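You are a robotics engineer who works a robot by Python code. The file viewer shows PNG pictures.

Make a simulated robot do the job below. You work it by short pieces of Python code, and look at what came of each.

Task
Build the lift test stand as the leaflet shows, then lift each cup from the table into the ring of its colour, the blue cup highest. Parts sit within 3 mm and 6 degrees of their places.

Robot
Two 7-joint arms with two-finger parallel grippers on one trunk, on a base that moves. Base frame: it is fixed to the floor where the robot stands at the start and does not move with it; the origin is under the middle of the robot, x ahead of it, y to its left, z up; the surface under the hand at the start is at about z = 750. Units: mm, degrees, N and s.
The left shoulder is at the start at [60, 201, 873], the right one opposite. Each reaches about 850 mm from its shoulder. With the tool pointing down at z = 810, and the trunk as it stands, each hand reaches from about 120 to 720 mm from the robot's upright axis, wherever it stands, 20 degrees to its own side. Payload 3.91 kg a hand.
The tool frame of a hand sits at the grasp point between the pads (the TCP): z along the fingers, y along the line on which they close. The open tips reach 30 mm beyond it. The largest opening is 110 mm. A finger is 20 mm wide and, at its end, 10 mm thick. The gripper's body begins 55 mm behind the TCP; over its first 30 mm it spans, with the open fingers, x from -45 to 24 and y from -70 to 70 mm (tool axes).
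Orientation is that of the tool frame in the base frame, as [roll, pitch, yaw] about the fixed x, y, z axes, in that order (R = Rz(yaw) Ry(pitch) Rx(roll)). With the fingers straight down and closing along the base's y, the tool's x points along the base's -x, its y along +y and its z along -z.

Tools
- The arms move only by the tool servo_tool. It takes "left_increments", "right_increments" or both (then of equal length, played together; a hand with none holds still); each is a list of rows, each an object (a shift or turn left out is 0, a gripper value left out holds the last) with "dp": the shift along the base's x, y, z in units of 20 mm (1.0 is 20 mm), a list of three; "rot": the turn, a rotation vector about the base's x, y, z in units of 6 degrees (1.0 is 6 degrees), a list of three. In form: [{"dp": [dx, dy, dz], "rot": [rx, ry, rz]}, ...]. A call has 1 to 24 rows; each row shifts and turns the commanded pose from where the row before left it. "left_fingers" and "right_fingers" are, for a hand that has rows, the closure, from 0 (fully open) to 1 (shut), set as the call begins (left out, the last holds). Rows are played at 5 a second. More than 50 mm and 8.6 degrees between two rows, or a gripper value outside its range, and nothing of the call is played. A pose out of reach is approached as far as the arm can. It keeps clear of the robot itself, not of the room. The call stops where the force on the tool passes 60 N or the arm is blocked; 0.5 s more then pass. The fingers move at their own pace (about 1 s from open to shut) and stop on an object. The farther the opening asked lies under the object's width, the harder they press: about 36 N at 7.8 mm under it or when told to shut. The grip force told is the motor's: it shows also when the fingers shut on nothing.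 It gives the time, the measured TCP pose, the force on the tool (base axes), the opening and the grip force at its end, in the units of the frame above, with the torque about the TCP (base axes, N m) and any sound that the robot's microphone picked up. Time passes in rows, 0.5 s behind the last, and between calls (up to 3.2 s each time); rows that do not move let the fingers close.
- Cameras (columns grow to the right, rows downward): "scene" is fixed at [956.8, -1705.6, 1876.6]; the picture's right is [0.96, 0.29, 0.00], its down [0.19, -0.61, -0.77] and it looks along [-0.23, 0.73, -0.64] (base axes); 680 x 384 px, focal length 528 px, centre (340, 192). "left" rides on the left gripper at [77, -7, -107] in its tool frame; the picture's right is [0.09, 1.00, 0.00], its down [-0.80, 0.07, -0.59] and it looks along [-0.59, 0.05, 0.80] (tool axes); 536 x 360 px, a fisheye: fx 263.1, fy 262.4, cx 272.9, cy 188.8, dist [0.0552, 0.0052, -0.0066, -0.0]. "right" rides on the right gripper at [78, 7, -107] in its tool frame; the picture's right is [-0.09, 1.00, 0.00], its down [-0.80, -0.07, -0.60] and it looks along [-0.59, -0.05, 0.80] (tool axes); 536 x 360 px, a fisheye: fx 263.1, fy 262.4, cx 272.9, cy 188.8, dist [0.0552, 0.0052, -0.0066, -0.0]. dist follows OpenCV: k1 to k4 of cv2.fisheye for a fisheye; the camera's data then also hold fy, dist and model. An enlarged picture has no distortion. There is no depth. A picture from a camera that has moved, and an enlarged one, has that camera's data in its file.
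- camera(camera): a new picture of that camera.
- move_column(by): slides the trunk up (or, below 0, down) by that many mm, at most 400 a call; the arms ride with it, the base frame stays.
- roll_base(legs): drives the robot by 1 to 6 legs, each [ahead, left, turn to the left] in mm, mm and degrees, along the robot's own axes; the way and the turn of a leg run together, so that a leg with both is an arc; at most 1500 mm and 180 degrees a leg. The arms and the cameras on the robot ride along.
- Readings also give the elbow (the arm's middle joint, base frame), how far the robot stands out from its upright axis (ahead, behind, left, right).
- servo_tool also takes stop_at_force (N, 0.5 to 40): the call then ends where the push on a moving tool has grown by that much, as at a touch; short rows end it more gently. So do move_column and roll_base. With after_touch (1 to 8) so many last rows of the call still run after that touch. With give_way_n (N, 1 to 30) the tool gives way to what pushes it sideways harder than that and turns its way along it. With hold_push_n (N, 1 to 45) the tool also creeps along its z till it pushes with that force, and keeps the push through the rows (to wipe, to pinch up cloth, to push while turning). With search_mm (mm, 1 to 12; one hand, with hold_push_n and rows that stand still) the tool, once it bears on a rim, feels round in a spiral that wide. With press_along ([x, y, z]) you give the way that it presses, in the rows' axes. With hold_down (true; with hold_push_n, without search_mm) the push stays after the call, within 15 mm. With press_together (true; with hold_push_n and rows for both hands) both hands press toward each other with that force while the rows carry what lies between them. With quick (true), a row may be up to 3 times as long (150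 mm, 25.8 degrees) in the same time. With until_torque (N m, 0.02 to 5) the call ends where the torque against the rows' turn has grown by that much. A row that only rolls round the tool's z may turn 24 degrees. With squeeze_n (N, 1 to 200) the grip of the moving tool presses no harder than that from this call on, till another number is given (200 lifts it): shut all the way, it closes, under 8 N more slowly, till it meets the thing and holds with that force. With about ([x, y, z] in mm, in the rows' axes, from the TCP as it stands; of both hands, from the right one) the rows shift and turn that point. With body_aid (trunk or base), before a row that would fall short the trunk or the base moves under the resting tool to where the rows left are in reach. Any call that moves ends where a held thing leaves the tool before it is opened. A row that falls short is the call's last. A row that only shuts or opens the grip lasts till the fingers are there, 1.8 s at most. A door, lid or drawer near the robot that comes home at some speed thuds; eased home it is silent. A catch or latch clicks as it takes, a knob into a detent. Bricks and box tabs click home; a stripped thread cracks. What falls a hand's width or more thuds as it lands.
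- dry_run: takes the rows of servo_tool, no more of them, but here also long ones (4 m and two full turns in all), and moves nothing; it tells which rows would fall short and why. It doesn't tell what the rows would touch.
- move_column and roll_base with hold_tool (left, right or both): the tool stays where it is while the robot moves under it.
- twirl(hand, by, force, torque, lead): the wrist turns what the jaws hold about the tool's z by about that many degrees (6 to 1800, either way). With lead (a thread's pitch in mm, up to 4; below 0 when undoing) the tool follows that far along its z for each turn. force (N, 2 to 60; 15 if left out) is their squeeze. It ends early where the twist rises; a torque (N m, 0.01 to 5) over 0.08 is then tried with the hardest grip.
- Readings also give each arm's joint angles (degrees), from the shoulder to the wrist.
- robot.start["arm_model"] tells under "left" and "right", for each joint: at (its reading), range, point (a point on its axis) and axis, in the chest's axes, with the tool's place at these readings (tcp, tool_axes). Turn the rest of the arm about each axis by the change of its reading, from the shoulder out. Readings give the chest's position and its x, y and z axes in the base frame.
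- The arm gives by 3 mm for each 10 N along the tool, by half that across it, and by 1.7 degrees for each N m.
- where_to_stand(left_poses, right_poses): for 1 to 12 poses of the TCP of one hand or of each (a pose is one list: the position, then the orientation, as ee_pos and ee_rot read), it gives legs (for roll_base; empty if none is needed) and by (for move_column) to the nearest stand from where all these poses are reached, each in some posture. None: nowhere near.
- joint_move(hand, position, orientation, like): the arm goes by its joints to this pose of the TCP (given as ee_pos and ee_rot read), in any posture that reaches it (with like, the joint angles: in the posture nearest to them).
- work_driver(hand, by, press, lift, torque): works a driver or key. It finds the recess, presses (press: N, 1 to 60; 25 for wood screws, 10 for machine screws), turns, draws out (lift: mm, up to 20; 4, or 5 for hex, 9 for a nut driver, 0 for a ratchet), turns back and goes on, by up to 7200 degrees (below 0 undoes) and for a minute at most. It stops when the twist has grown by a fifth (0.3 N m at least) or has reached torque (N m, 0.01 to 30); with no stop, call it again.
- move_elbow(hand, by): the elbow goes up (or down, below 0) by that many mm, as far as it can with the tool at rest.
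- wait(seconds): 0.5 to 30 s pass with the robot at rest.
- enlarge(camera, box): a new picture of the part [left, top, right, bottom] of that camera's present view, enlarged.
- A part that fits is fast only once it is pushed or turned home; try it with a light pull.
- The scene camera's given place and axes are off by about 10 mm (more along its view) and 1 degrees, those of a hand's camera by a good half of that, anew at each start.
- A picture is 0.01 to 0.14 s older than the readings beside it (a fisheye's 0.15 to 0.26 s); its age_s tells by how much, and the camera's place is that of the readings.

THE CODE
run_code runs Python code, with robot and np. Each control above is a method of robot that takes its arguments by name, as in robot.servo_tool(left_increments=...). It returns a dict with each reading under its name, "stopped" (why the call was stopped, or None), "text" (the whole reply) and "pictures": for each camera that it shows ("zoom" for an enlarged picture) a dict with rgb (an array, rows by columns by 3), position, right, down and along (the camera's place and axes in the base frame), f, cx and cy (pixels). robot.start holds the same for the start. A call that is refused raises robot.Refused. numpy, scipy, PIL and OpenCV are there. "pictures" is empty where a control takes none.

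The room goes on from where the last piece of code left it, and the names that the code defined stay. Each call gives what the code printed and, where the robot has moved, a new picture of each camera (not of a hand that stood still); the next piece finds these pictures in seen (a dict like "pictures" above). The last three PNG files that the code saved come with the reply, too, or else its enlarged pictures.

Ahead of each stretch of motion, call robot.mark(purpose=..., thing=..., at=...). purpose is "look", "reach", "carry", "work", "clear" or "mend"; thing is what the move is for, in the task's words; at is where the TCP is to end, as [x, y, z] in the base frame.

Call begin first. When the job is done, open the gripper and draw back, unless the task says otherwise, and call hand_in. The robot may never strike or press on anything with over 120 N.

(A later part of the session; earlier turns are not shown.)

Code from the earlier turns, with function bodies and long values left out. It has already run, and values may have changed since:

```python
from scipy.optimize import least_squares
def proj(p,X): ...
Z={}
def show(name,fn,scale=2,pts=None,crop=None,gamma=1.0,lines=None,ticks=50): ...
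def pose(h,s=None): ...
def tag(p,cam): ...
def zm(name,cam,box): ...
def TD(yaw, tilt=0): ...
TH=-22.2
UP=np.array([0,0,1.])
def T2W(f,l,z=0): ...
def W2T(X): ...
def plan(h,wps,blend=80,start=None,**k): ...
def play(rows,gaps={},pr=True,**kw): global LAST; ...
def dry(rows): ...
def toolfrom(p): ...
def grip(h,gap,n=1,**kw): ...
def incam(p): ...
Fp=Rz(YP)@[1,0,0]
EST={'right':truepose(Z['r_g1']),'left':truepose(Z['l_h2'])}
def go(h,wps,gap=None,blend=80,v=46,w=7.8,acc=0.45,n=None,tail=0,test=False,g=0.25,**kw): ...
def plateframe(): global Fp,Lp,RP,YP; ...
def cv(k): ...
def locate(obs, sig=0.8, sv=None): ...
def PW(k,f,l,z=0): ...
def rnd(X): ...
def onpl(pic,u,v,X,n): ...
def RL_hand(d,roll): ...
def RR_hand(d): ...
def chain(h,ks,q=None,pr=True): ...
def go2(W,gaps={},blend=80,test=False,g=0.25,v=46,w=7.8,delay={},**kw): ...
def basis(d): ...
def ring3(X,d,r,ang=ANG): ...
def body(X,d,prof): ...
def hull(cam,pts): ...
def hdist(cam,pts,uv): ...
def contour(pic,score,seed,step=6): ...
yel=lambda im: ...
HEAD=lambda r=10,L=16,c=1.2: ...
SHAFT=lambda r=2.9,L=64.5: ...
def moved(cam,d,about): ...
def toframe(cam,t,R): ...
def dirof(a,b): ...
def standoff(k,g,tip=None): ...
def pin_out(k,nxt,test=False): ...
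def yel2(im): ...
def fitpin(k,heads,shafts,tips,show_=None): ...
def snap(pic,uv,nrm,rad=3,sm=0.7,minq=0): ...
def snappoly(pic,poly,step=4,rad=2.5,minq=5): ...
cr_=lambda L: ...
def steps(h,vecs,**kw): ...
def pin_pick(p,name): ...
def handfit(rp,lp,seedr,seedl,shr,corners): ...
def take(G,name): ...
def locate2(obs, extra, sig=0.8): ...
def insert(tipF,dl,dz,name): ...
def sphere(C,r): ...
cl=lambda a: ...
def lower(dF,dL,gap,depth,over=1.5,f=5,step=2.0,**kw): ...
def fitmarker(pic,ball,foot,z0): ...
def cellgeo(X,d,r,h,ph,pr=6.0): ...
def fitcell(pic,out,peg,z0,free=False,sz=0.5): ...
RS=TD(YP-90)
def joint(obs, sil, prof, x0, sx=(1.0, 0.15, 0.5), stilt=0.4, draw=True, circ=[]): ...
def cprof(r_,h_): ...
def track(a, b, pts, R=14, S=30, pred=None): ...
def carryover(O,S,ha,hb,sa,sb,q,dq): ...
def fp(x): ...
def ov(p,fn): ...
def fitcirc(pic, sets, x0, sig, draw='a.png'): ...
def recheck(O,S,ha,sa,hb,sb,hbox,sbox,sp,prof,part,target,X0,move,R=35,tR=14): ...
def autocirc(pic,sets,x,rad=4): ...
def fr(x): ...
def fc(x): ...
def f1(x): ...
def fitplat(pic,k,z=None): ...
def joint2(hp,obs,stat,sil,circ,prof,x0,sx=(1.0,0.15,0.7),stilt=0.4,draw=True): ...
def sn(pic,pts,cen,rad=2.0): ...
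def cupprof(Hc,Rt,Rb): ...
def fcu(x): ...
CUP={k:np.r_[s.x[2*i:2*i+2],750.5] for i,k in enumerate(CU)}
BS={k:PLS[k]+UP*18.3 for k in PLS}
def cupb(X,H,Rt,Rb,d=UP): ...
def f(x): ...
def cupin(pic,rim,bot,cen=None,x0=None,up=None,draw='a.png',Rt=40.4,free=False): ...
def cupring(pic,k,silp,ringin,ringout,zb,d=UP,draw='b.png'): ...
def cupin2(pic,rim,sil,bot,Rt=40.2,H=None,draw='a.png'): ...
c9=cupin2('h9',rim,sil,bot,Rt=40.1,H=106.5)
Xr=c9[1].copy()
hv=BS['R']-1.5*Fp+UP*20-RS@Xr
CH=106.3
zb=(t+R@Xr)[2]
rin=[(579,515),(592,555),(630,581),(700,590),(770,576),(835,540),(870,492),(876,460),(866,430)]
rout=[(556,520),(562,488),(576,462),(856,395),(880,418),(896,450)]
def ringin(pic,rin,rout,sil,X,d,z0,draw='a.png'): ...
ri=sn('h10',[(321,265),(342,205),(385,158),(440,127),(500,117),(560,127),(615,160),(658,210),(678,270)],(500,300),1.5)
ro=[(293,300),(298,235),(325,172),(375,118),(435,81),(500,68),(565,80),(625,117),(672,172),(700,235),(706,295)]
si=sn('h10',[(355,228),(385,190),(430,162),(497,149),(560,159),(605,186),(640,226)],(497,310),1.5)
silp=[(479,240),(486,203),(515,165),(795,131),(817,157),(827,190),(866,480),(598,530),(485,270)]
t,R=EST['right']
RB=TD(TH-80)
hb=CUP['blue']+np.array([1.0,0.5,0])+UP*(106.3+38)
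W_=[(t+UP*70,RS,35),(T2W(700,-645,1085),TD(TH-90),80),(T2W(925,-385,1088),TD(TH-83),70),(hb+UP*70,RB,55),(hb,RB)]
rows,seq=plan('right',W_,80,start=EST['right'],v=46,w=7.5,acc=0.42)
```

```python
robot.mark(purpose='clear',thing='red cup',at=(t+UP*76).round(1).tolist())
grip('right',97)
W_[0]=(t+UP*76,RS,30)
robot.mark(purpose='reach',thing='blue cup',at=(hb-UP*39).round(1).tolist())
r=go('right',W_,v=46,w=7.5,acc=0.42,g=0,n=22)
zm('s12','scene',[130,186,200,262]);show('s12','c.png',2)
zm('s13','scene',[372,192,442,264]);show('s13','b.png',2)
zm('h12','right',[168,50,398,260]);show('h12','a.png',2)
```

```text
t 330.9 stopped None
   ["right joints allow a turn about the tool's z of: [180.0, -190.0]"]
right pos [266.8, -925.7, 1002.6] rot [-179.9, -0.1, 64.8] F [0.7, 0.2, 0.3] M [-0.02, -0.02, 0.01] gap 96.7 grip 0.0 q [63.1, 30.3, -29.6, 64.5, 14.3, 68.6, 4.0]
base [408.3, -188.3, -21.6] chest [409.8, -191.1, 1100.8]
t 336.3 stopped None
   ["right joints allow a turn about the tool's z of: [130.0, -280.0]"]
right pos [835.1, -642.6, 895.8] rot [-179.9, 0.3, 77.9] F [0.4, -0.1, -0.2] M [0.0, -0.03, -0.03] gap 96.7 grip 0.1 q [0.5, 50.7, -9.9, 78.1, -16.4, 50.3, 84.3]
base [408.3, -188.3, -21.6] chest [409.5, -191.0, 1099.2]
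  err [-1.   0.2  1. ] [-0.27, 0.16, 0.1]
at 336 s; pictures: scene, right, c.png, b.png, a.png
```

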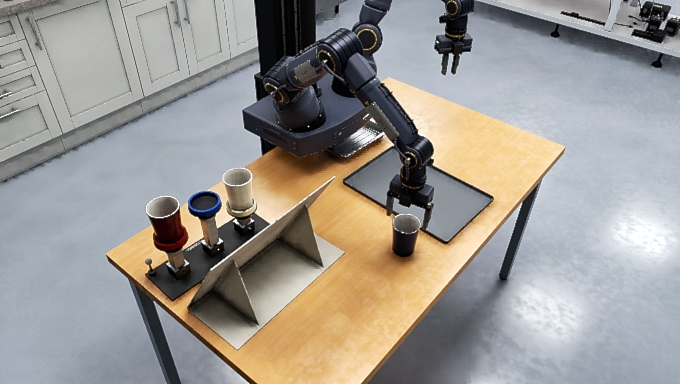

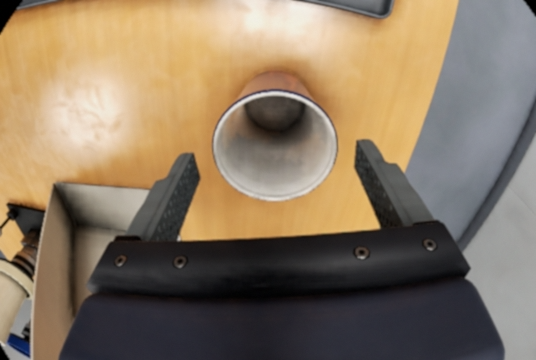

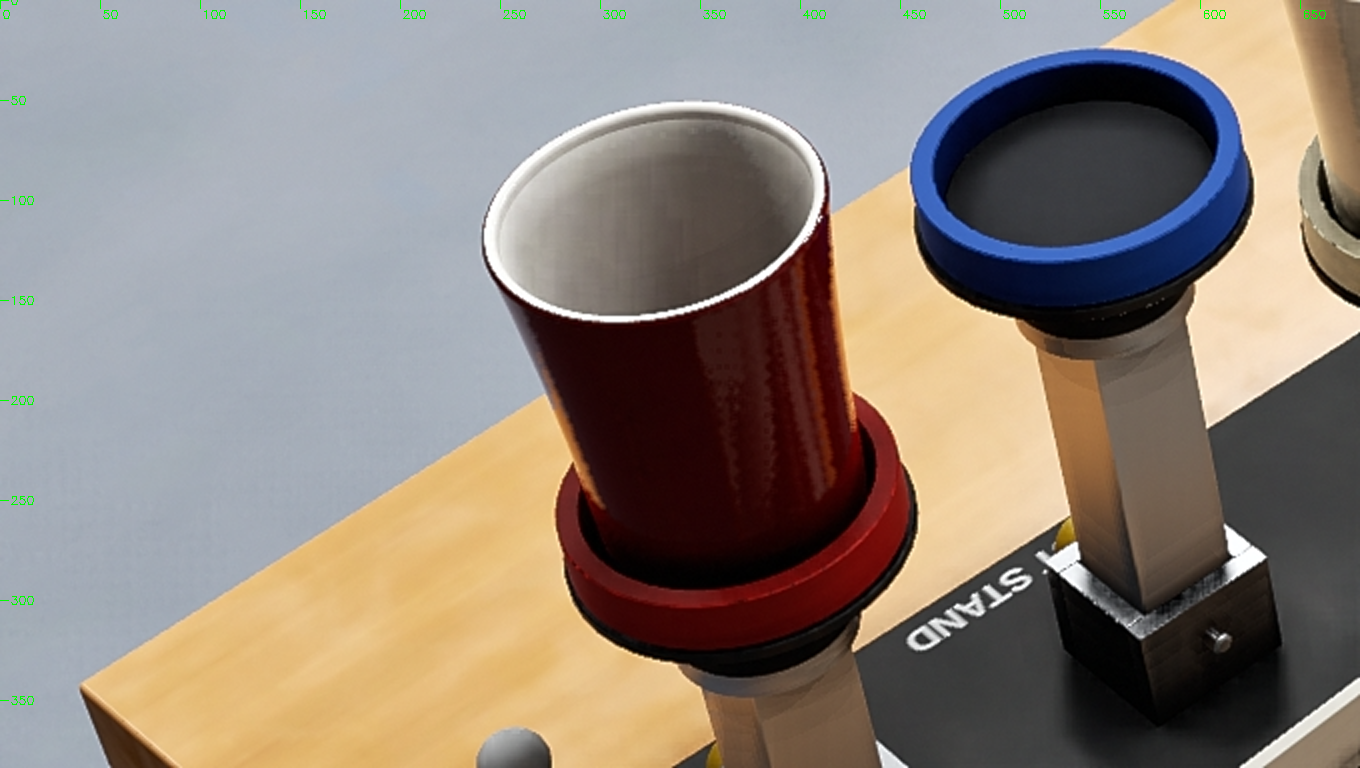

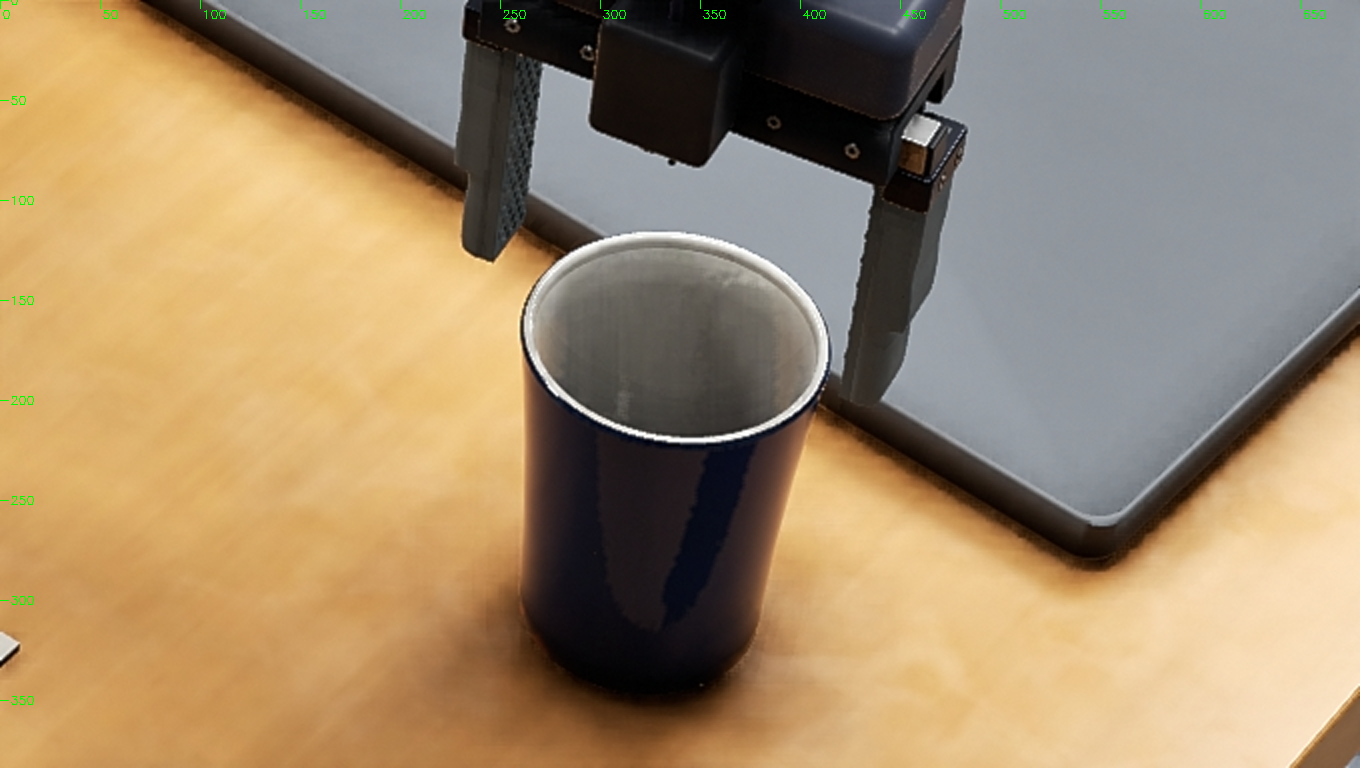

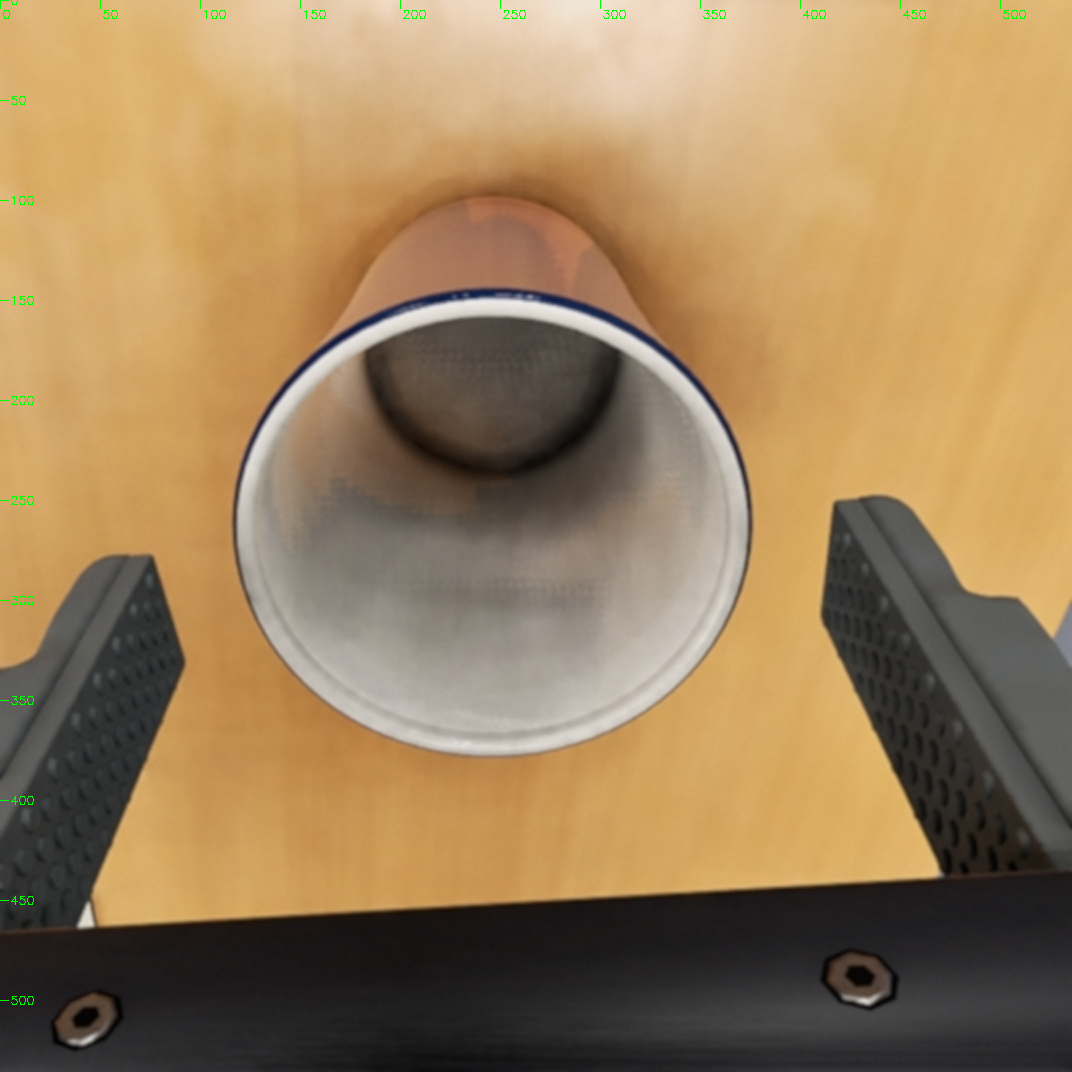

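```python
rim=[(233,525),(244,452),(280,387),(340,333),(415,299),(492,288),(565,297),(640,327),(702,381),(740,446),(753,525),(742,602),(706,666),(646,717),(572,748),(495,758),(417,748),(342,717),(282,666),(245,602)]
bot=[(364,360),(380,410),(425,459),(493,479),(560,459),(606,410),(622,355)]
bot=sn('h12',bot,(493,350),1.5)
c12=cupin('h12',rim,bot,x0=[0,0,38],Rt=40.1)
t0,R0=toolfrom(Z['h12']);print((t0+R0@c12[1]).round(1).tolist(),CUP['blue'],((t0-EST['right'][0])@RB).round(1).tolist(),((pose('right')[0]-EST['right'][0])@RB).round(1).tolist())
```

```text
rim centre in tool [0.65, 0.14, 36.18, -0.86, -0.01, 40.11, 30.23] base [-0.69, 0.32, 142.47] axis [0.0126, -0.0017, -0.9999]
[-0.8, 0.4, 0.3, -0.2, -0.1, -0.1, -0.3, 0.7, 0.1, -0.3, -1.2, 1.6, 2.2, 0.5, -1.3, -2.2, -1.9, -0.2, 1.2, 1.1, -0.5, 0.4, 0.6, 1.7, 0.9, -0.4, -0.0, -2.9, -0.0, 0.1, 1.1]
[835.4, -643.2, 753.2] [ 835.1 -643.3  750.5] [0.5, -0.7, -0.9] [-0.0, -1.0, -1.0]
at 336 s; pictures: a.png
```

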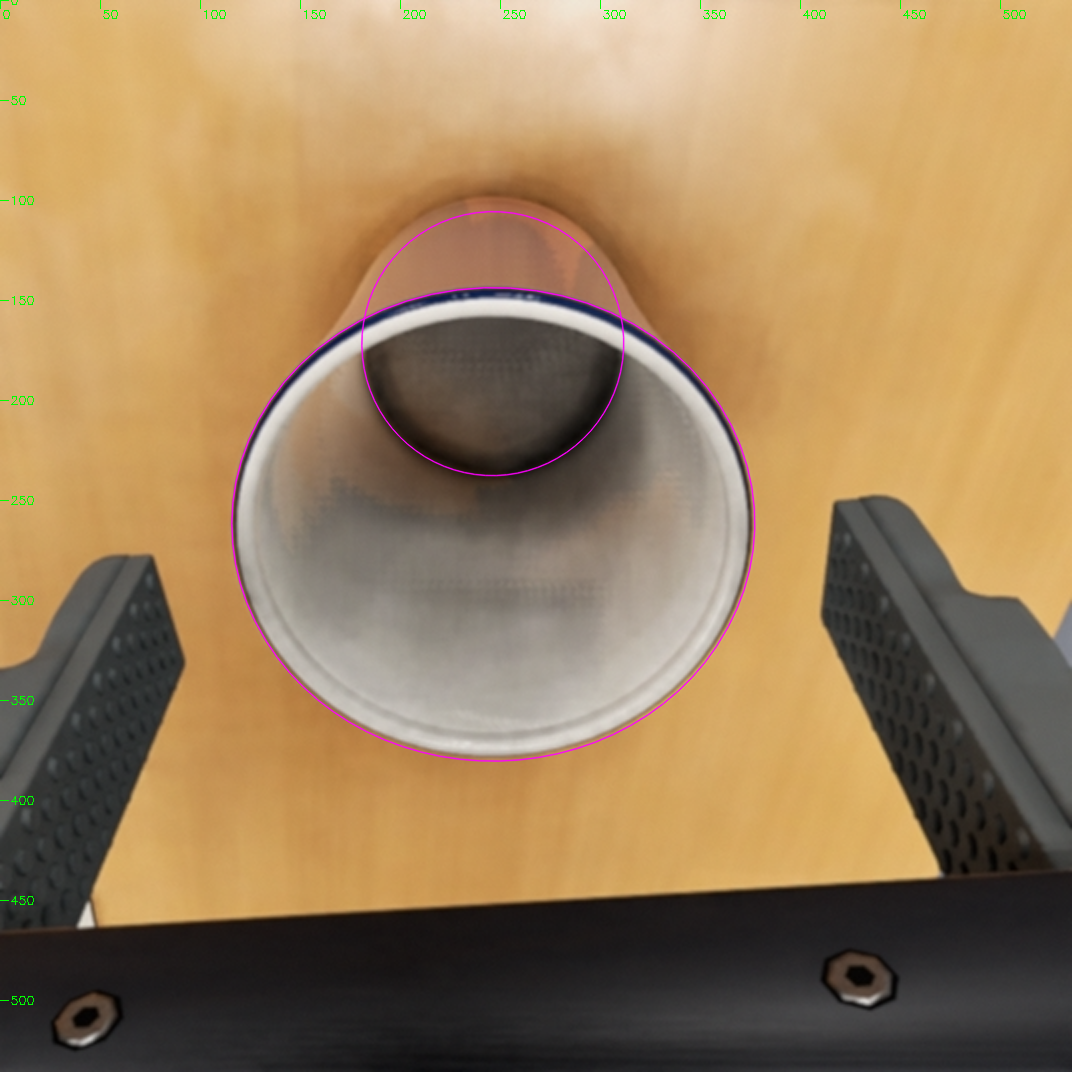

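```python
gb=EST['right'][0]+RB@np.array([0.6,-1.3,37])
robot.mark(purpose='reach',thing='blue cup',at=gb.round(1).tolist())
r=go('right',[(gb,RB)],n=5,g=0)
zm('h13','right',[168,80,398,260]);show('h13','a.png',2)
```

```text
t 337.6 stopped None
   ["right joints allow a turn about the tool's z of: [130.0, -280.0]"]
right pos [834.3, -641.5, 857.0] rot [-179.9, 0.3, 77.9] F [0.0, 0.7, 0.2] M [0.01, 0.0, 0.0] gap 96.7 grip 0.1 q [1.6, 54.9, -10.4, 78.1, -16.4, 45.9, 84.5]
base [408.3, -188.3, -21.6] chest [409.6, -191.0, 1099.2]
  err [-0.6  0.4 -0.8] [-0.27, 0.16, 0.1]
at 338 s; pictures: scene, right, a.png
```

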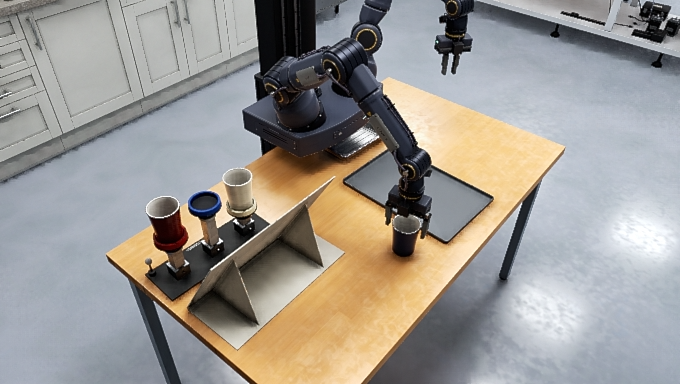

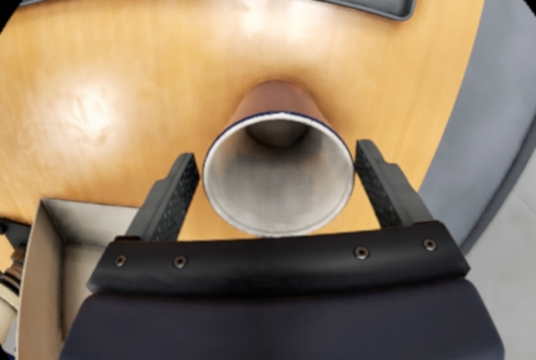

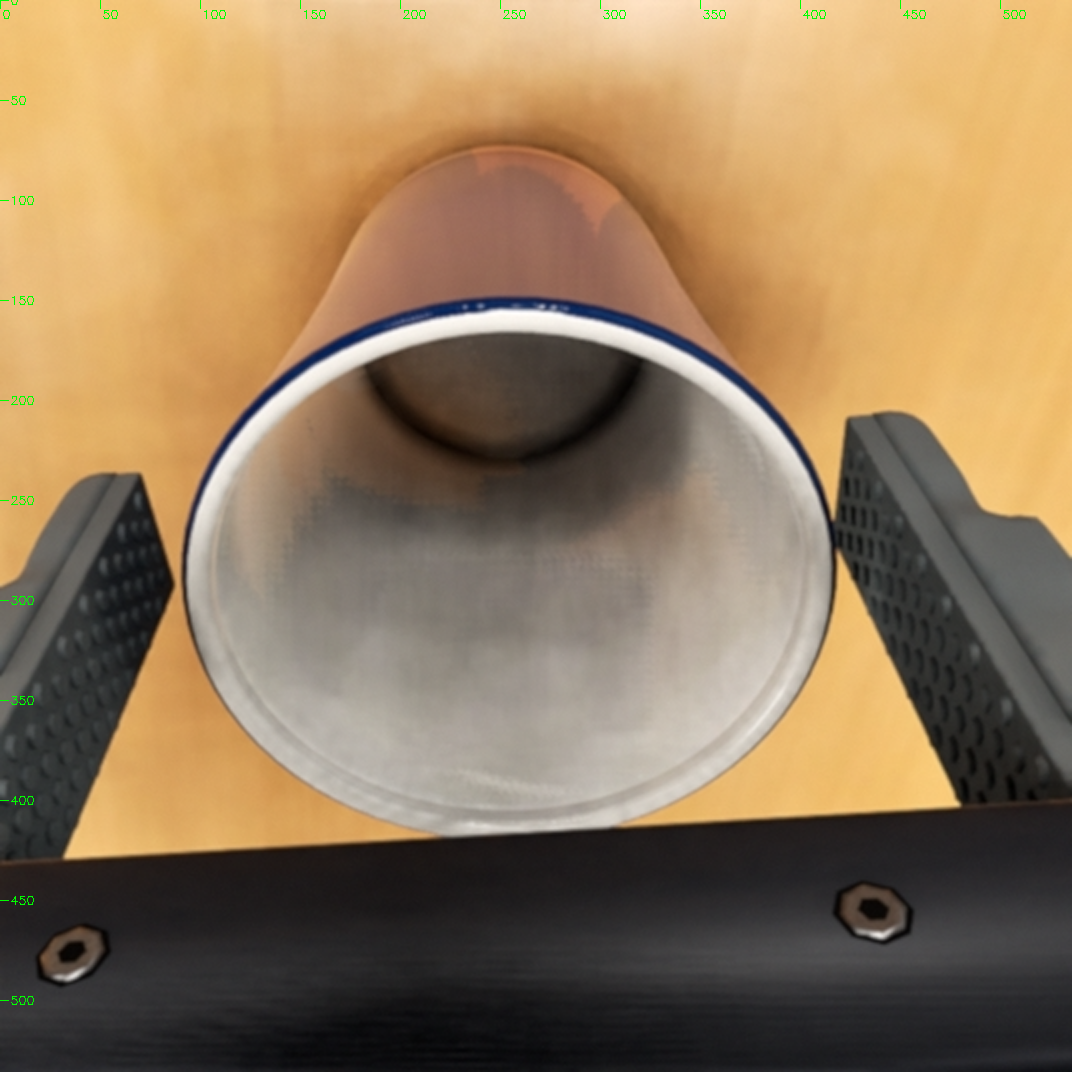

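```python
gb=gb+RB@np.array([0,1.6,1.0])
robot.mark(purpose='reach',thing='blue cup',at=gb.round(1).tolist())
r=go('right',[(gb,RB)],n=1,g=0)
r=grip('right',0,squeeze_n=25)
zm('h14','right',[168,80,398,260]);show('h14','a.png',2)
```

```text
t 338.1 stopped None
   ["right joints allow a turn about the tool's z of: [130.0, -280.0]"]
right pos [836.0, -640.1, 858.0] rot [-179.9, 0.3, 77.9] F [0.1, 0.0, 0.6] M [-0.02, -0.01, 0.0] gap 96.7 grip 0.2 q [1.6, 55.2, -10.3, 77.6, -16.3, 46.1, 84.5]
base [408.2, -188.3, -21.6] chest [409.7, -190.9, 1099.2]
  err [-0.5  2.2  1.2] [-0.27, 0.16, 0.1]
t 340.2 stopped None
   ["right joints allow a turn about the tool's z of: [130.0, -280.0]"]
right pos [836.2, -639.6, 858.0] rot [-179.9, 0.2, 77.7] F [-0.7, -1.0, 0.7] M [-0.05, -0.01, -0.04] gap 80.6 grip 21.7 q [1.6, 55.2, -10.3, 77.6, -16.2, 46.2, 84.4]
base [408.2, -188.3, -21.6] chest [409.6, -191.0, 1099.2]
at 340 s; pictures: scene, right, a.png
```

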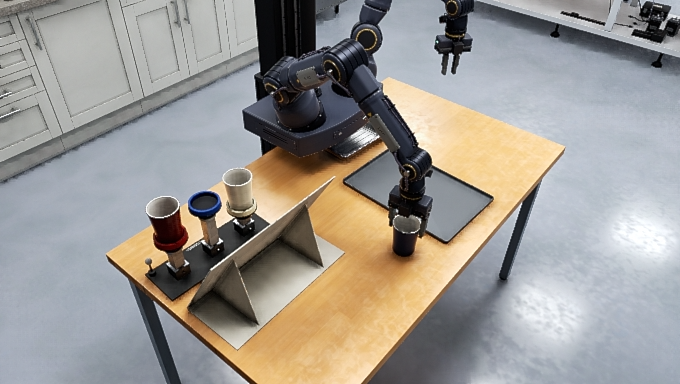

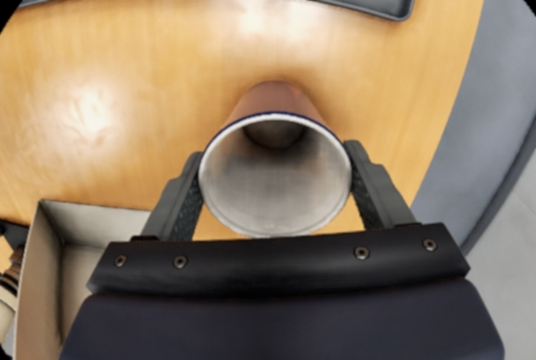

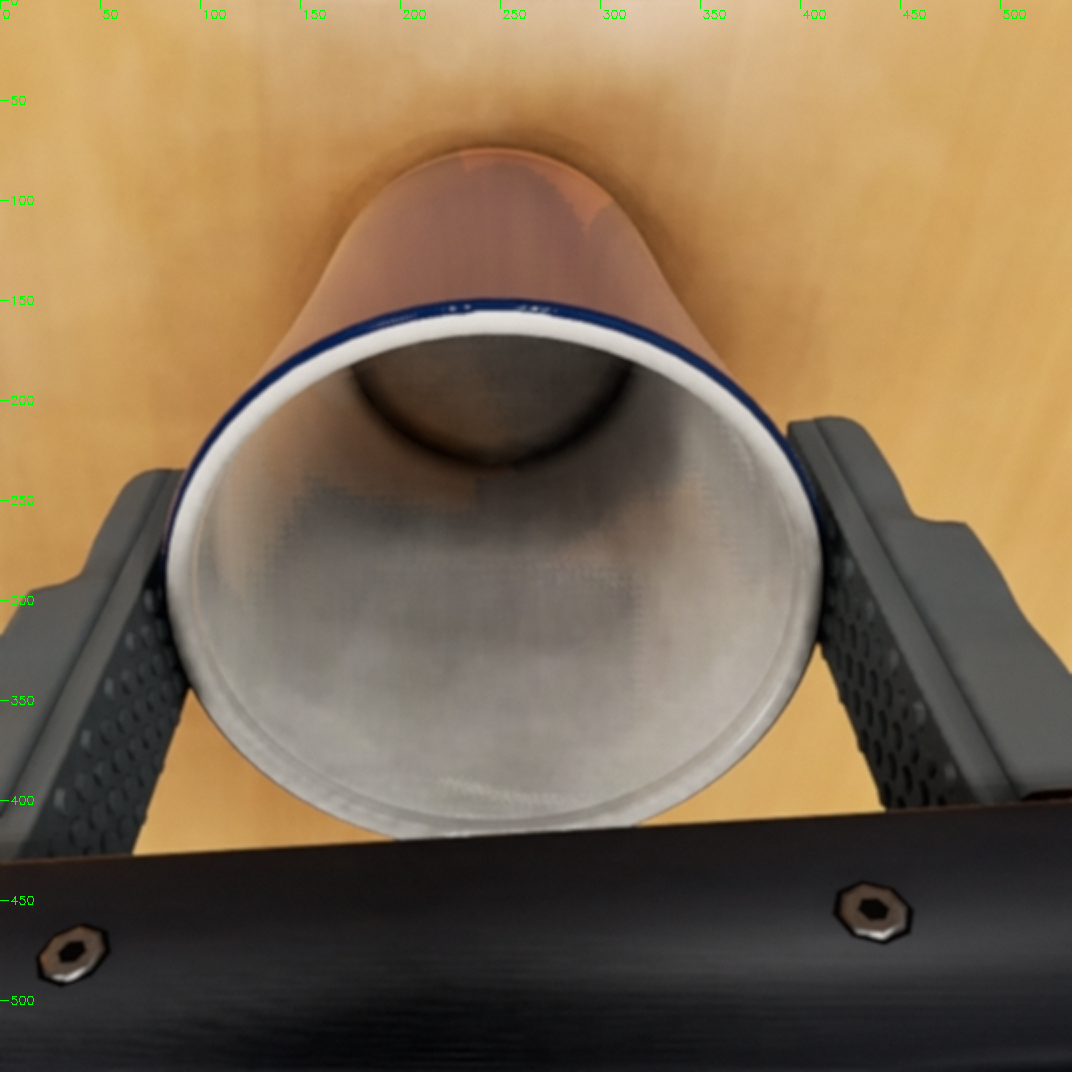

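```python
rim=[(164,575),(175,500),(214,426),(278,364),(352,323),(422,303),(494,297),(574,305),(644,328),(714,368),(776,426),(812,496),(825,565),(815,650),(782,715),(724,778),(650,822),(385,837),(300,799),(238,750),(192,688)]
sil=[(350,226),(381,187),(426,160),(491,148),(556,157),(601,183),(632,221)]
sil=sn('h14',sil,(491,310),1.5)
bot=[(350,372),(378,417),(428,455),(494,470),(557,457),(609,419),(635,372)]
bot=sn('h14',bot,(494,330),1.5)
c14=cupin2('h14',rim,sil,bot,Rt=40.3,H=106.8)
t,R=pose('right');print((t+R@c14[1]).round(1).tolist(),(R@c14[2]).round(4).tolist())
Xu=c14[1].copy()
hv=BS['M']-1.4*Fp+UP*20-RS@Xu
t,R=EST['right']
W_=[(t+UP*110,RB,60),(T2W(965,-335,1156),TD(TH-82),80),(T2W(700,-580,1158),TD(TH-90),80),(hv+UP*55,RS,40),(hv,RS)]
rows,seq=plan('right',W_,80,start=EST['right'],v=44,w=7.5,acc=0.36,n=23)
print(len(rows))
for t_,R_ in seq: print(np.round(W2T(t_+R_@Xu),0).tolist())
dry({'right':rows})
```

```text
rim centre in tool [0.36, 0.04, -0.36, 1.3, -0.22, 40.25, 30.21, 106.58, 34.08] base [-2.07, 0.44, 106.19] axis [0.0227, -0.0038, -0.9997]
[-0.6, 0.0, 0.1, 0.1, 0.5, 0.6, 0.1, 0.0, -1.0, -0.9, 0.6, -0.6, -0.9, 1.0, 0.5, 0.9, 0.6, -0.5, -0.8, -0.5, 0.2, 0.2, 1.4, 0.1, -0.1, 0.7, 0.2, -2.4, -0.0, -0.2, 0.4, 0.8, 0.4, 0.2, -1.0, 0.7, -0.1, -0.3, 0.4, -0.2, 2.4]
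[835.9, -642.0, 751.8] [0.0036, 0.026, 0.9997]
23
[1018.0, -281.0, 757.0]
[1018.0, -281.0, 778.0]
[1018.0, -281.0, 812.0]
[1015.0, -284.0, 853.0]
[1008.0, -291.0, 893.0]
[998.0, -302.0, 931.0]
[988.0, -313.0, 969.0]
[975.0, -327.0, 1006.0]
[954.0, -347.0, 1034.0]
[926.0, -374.0, 1048.0]
[896.0, -401.0, 1050.0]
[866.0, -429.0, 1051.0]
[836.0, -457.0, 1051.0]
[806.0, -485.0, 1051.0]
[775.0, -513.0, 1051.0]
[745.0, -540.0, 1051.0]
[714.0, -567.0, 1048.0]
[682.0, -592.0, 1042.0]
[650.0, -615.0, 1031.0]
[619.0, -635.0, 1013.0]
[605.0, -644.0, 984.0]
[605.0, -644.0, 963.0]
[605.0, -644.0, 957.0]
23 rows: every row is in reach
at 340 s; pictures: scene, a.png
```

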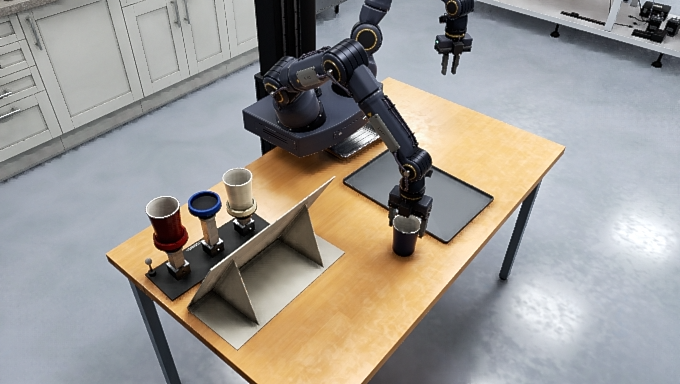

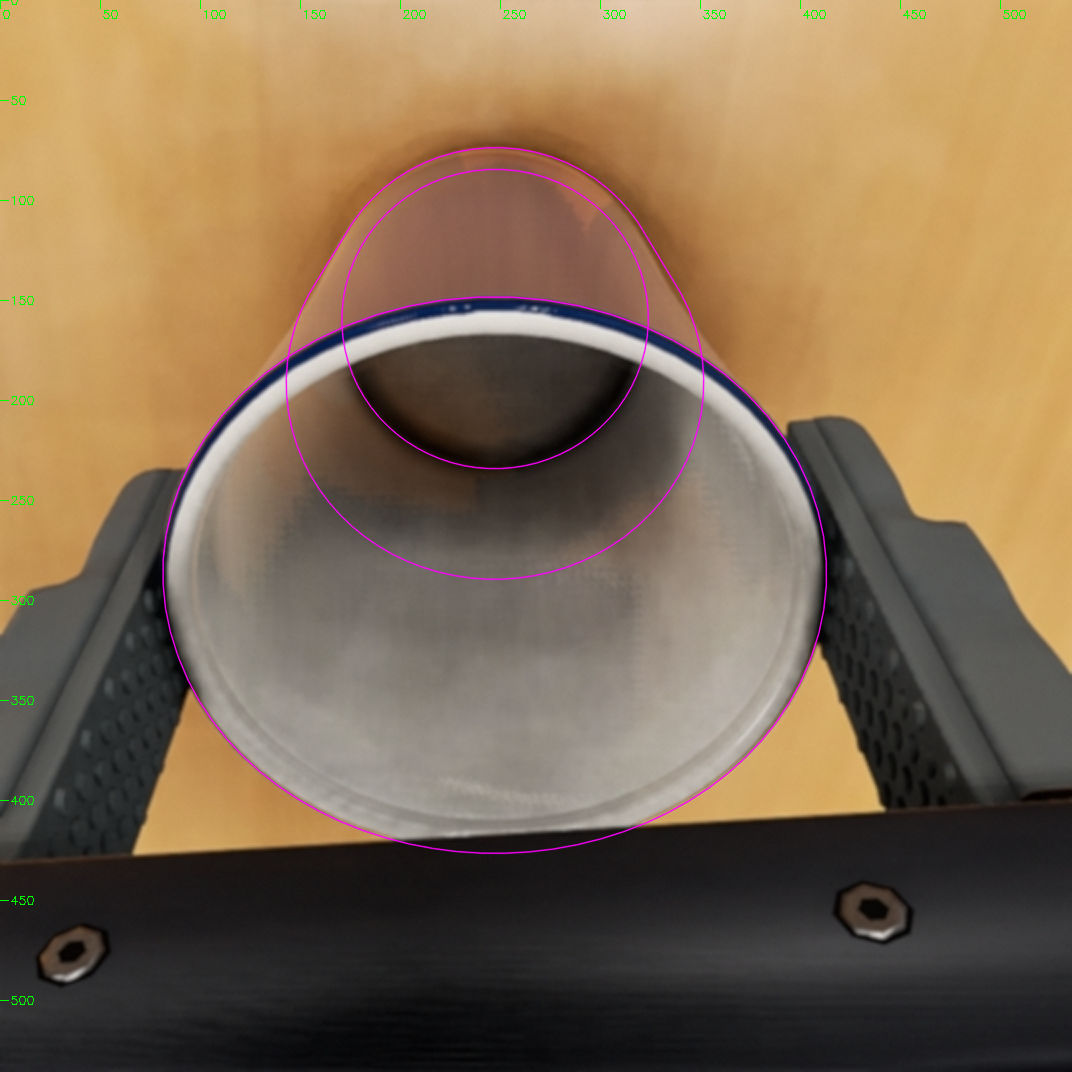

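```python
robot.mark(purpose='carry',thing='blue cup',at=(hv-UP*20).round(1).tolist())
r=go('right',W_,v=44,w=7.5,acc=0.36,g=0,n=23)
zm('h15','right',[168,80,398,260]);show('h15','a.png',2)
zm('s15','scene',[166,152,236,228]);show('s15','b.png',2)
```

```text
t 342.4 stopped stopped in row 9 (right hand): the held thing left the tool; the commanded pose is now the measured one
   ["right joints allow a turn about the tool's z of: [140.0, -270.0]", 'stopped in row 9 (right hand): the held thing left the tool; the commanded pose is now the measured one']
right pos [794.4, -660.5, 1083.4] rot [-180.0, 0.2, 76.9] F [0.5, -0.3, 1.4] M [0.0, 0.01, 0.0] gap 46.8 grip 0.2 q [-4.8, 30.2, -11.8, 75.6, -14.9, 73.2, 80.2]
base [408.4, -188.3, -21.6] chest [409.9, -191.1, 1099.2]
  err [477.6 162.4  20.7] [-0.19, 0.07, 12.12]
at 344 s; pictures: scene, right, a.png, b.png
```

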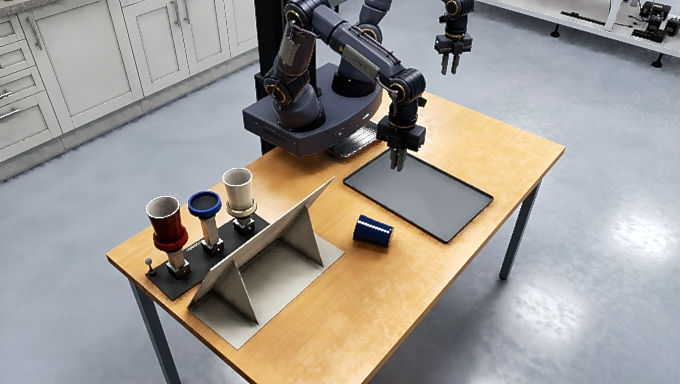

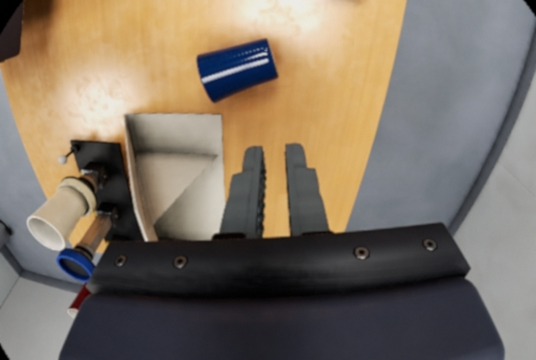

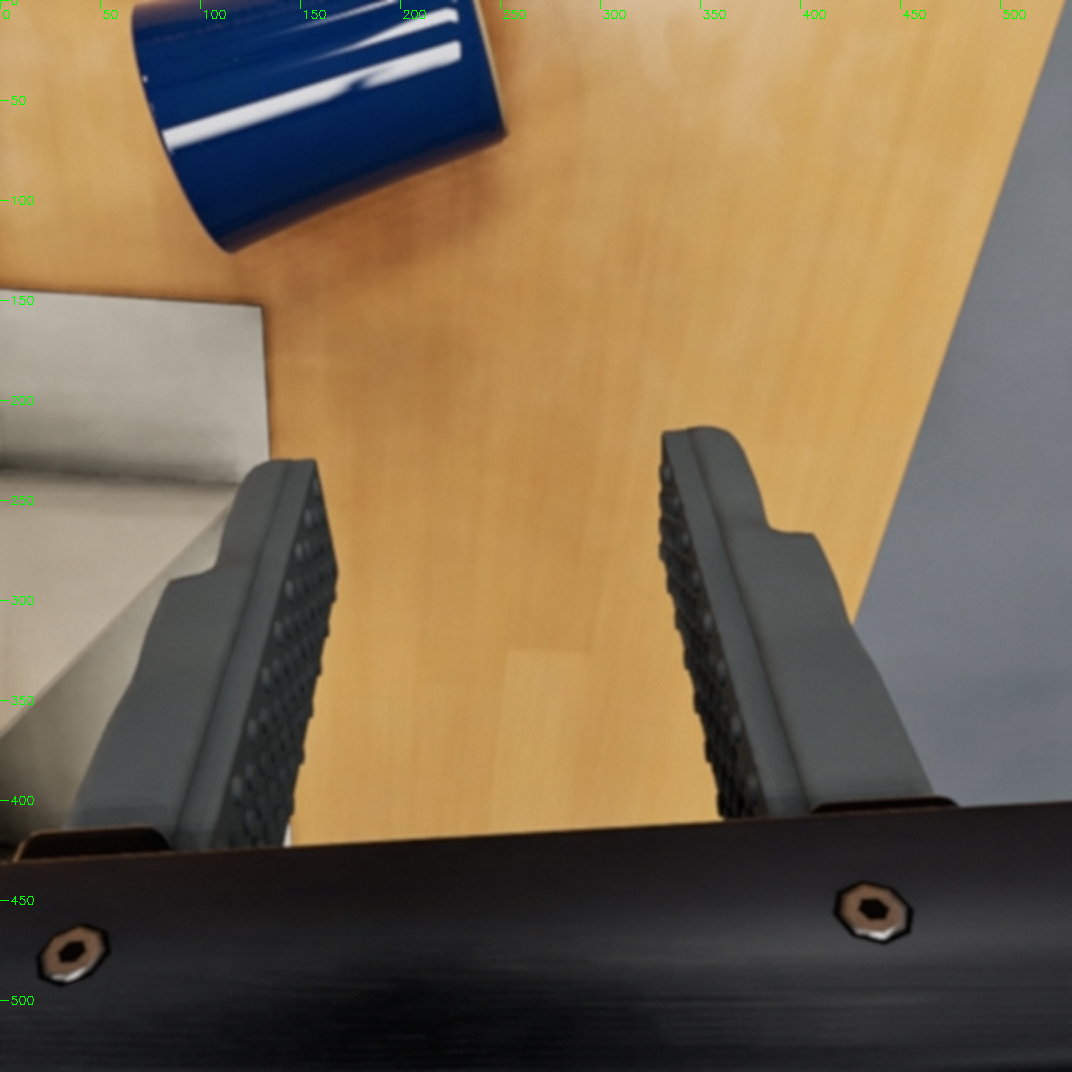

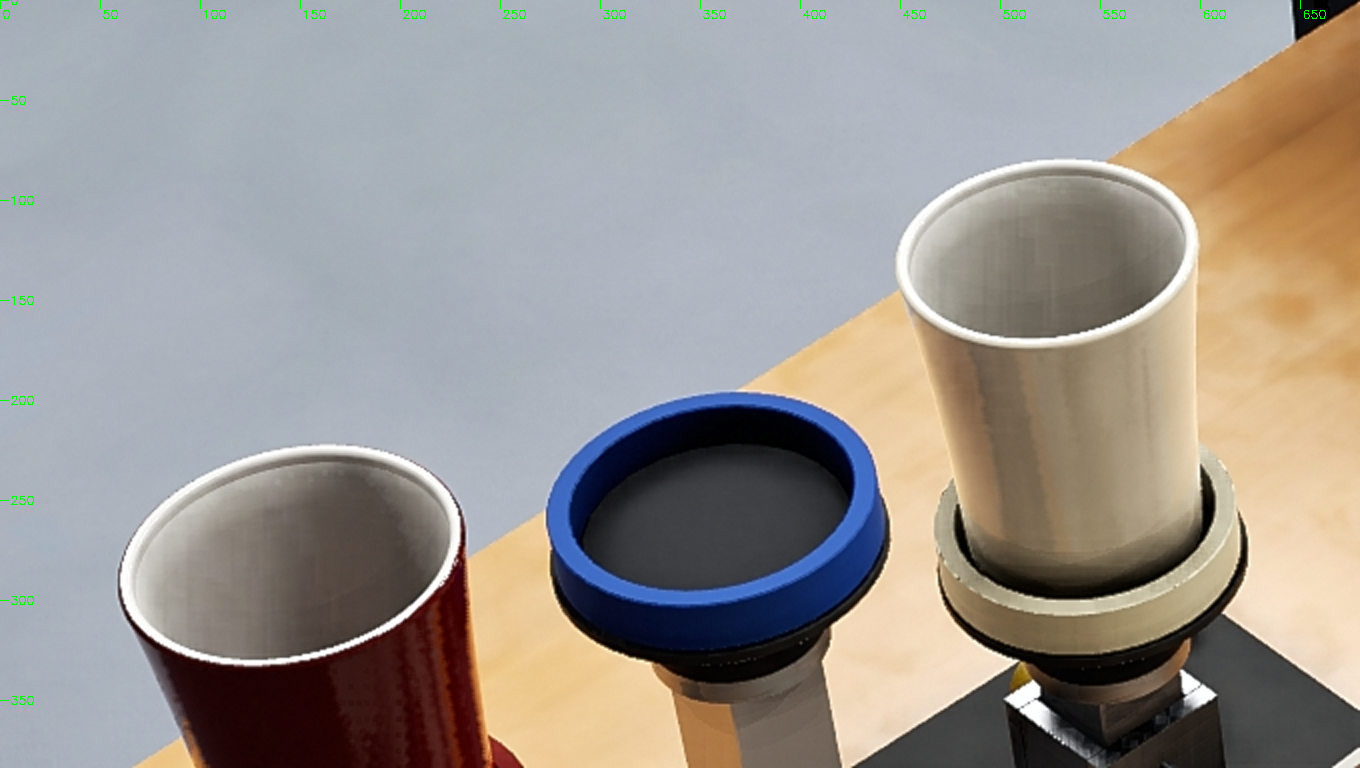

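```python
print(LAST['text'])
Z['f16']=tag(robot.camera(camera='right')['pictures']['right'],'right')
Z['sf16']=tag(robot.camera(camera='scene')['pictures']['scene'],'scene')
show('sf16','c.png',2)
zm('s16','scene',[338,200,412,262]);show('s16','b.png',2)
zm('h16','right',[170,10,310,130]);show('h16','a.png',2)
```

```text
time_s: 342.4
left_ee_pos: [842.4, -62.3, 1060.4]
left_ee_rot: [-179.9, 0.0, 119.9]
left_force: [0.7, -0.1, -1.2]
left_moment: [0.0, -0.03, -0.02]
left_finger_gap: 23.9
left_grasp_force: 0.0
left_joint angles: [34.6, 4.7, 33.2, 115.8, -25.6, 62.1, -27.5]
left_elbow: [609.1, 90.7, 1413.2]
right_ee_pos: [794.4, -660.5, 1083.4]
right_ee_rot: [-180.0, 0.2, 76.9]
right_force: [0.5, -0.3, 1.4]
right_moment: [0.0, 0.01, 0.0]
right_finger_gap: 46.8
right_grasp_force: 0.2
right_joint angles: [-4.8, 30.2, -11.8, 75.6, -14.9, 73.2, 80.2]
right_elbow: [513.5, -543.3, 1380.1]
right joints allow a turn about the tool's z of: [140.0, -270.0]
trunk travel left (down, up): [-545.0, 45.0]
robot x, y, heading: [408.4, -188.3, -21.6]
stands out: [590.0, 287.0, 398.0, 345.0]
chest position: [409.9, -191.1, 1099.2]
chest axes: [[0.9297, -0.3682, -0.0022], [0.3682, 0.9297, -0.0001], [0.0021, -0.0007, 1.0]]
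stopped in row 9 (right hand): the held thing left the tool; the commanded pose is now the measured one
at 344 s; pictures: c.png, b.png, a.png
```

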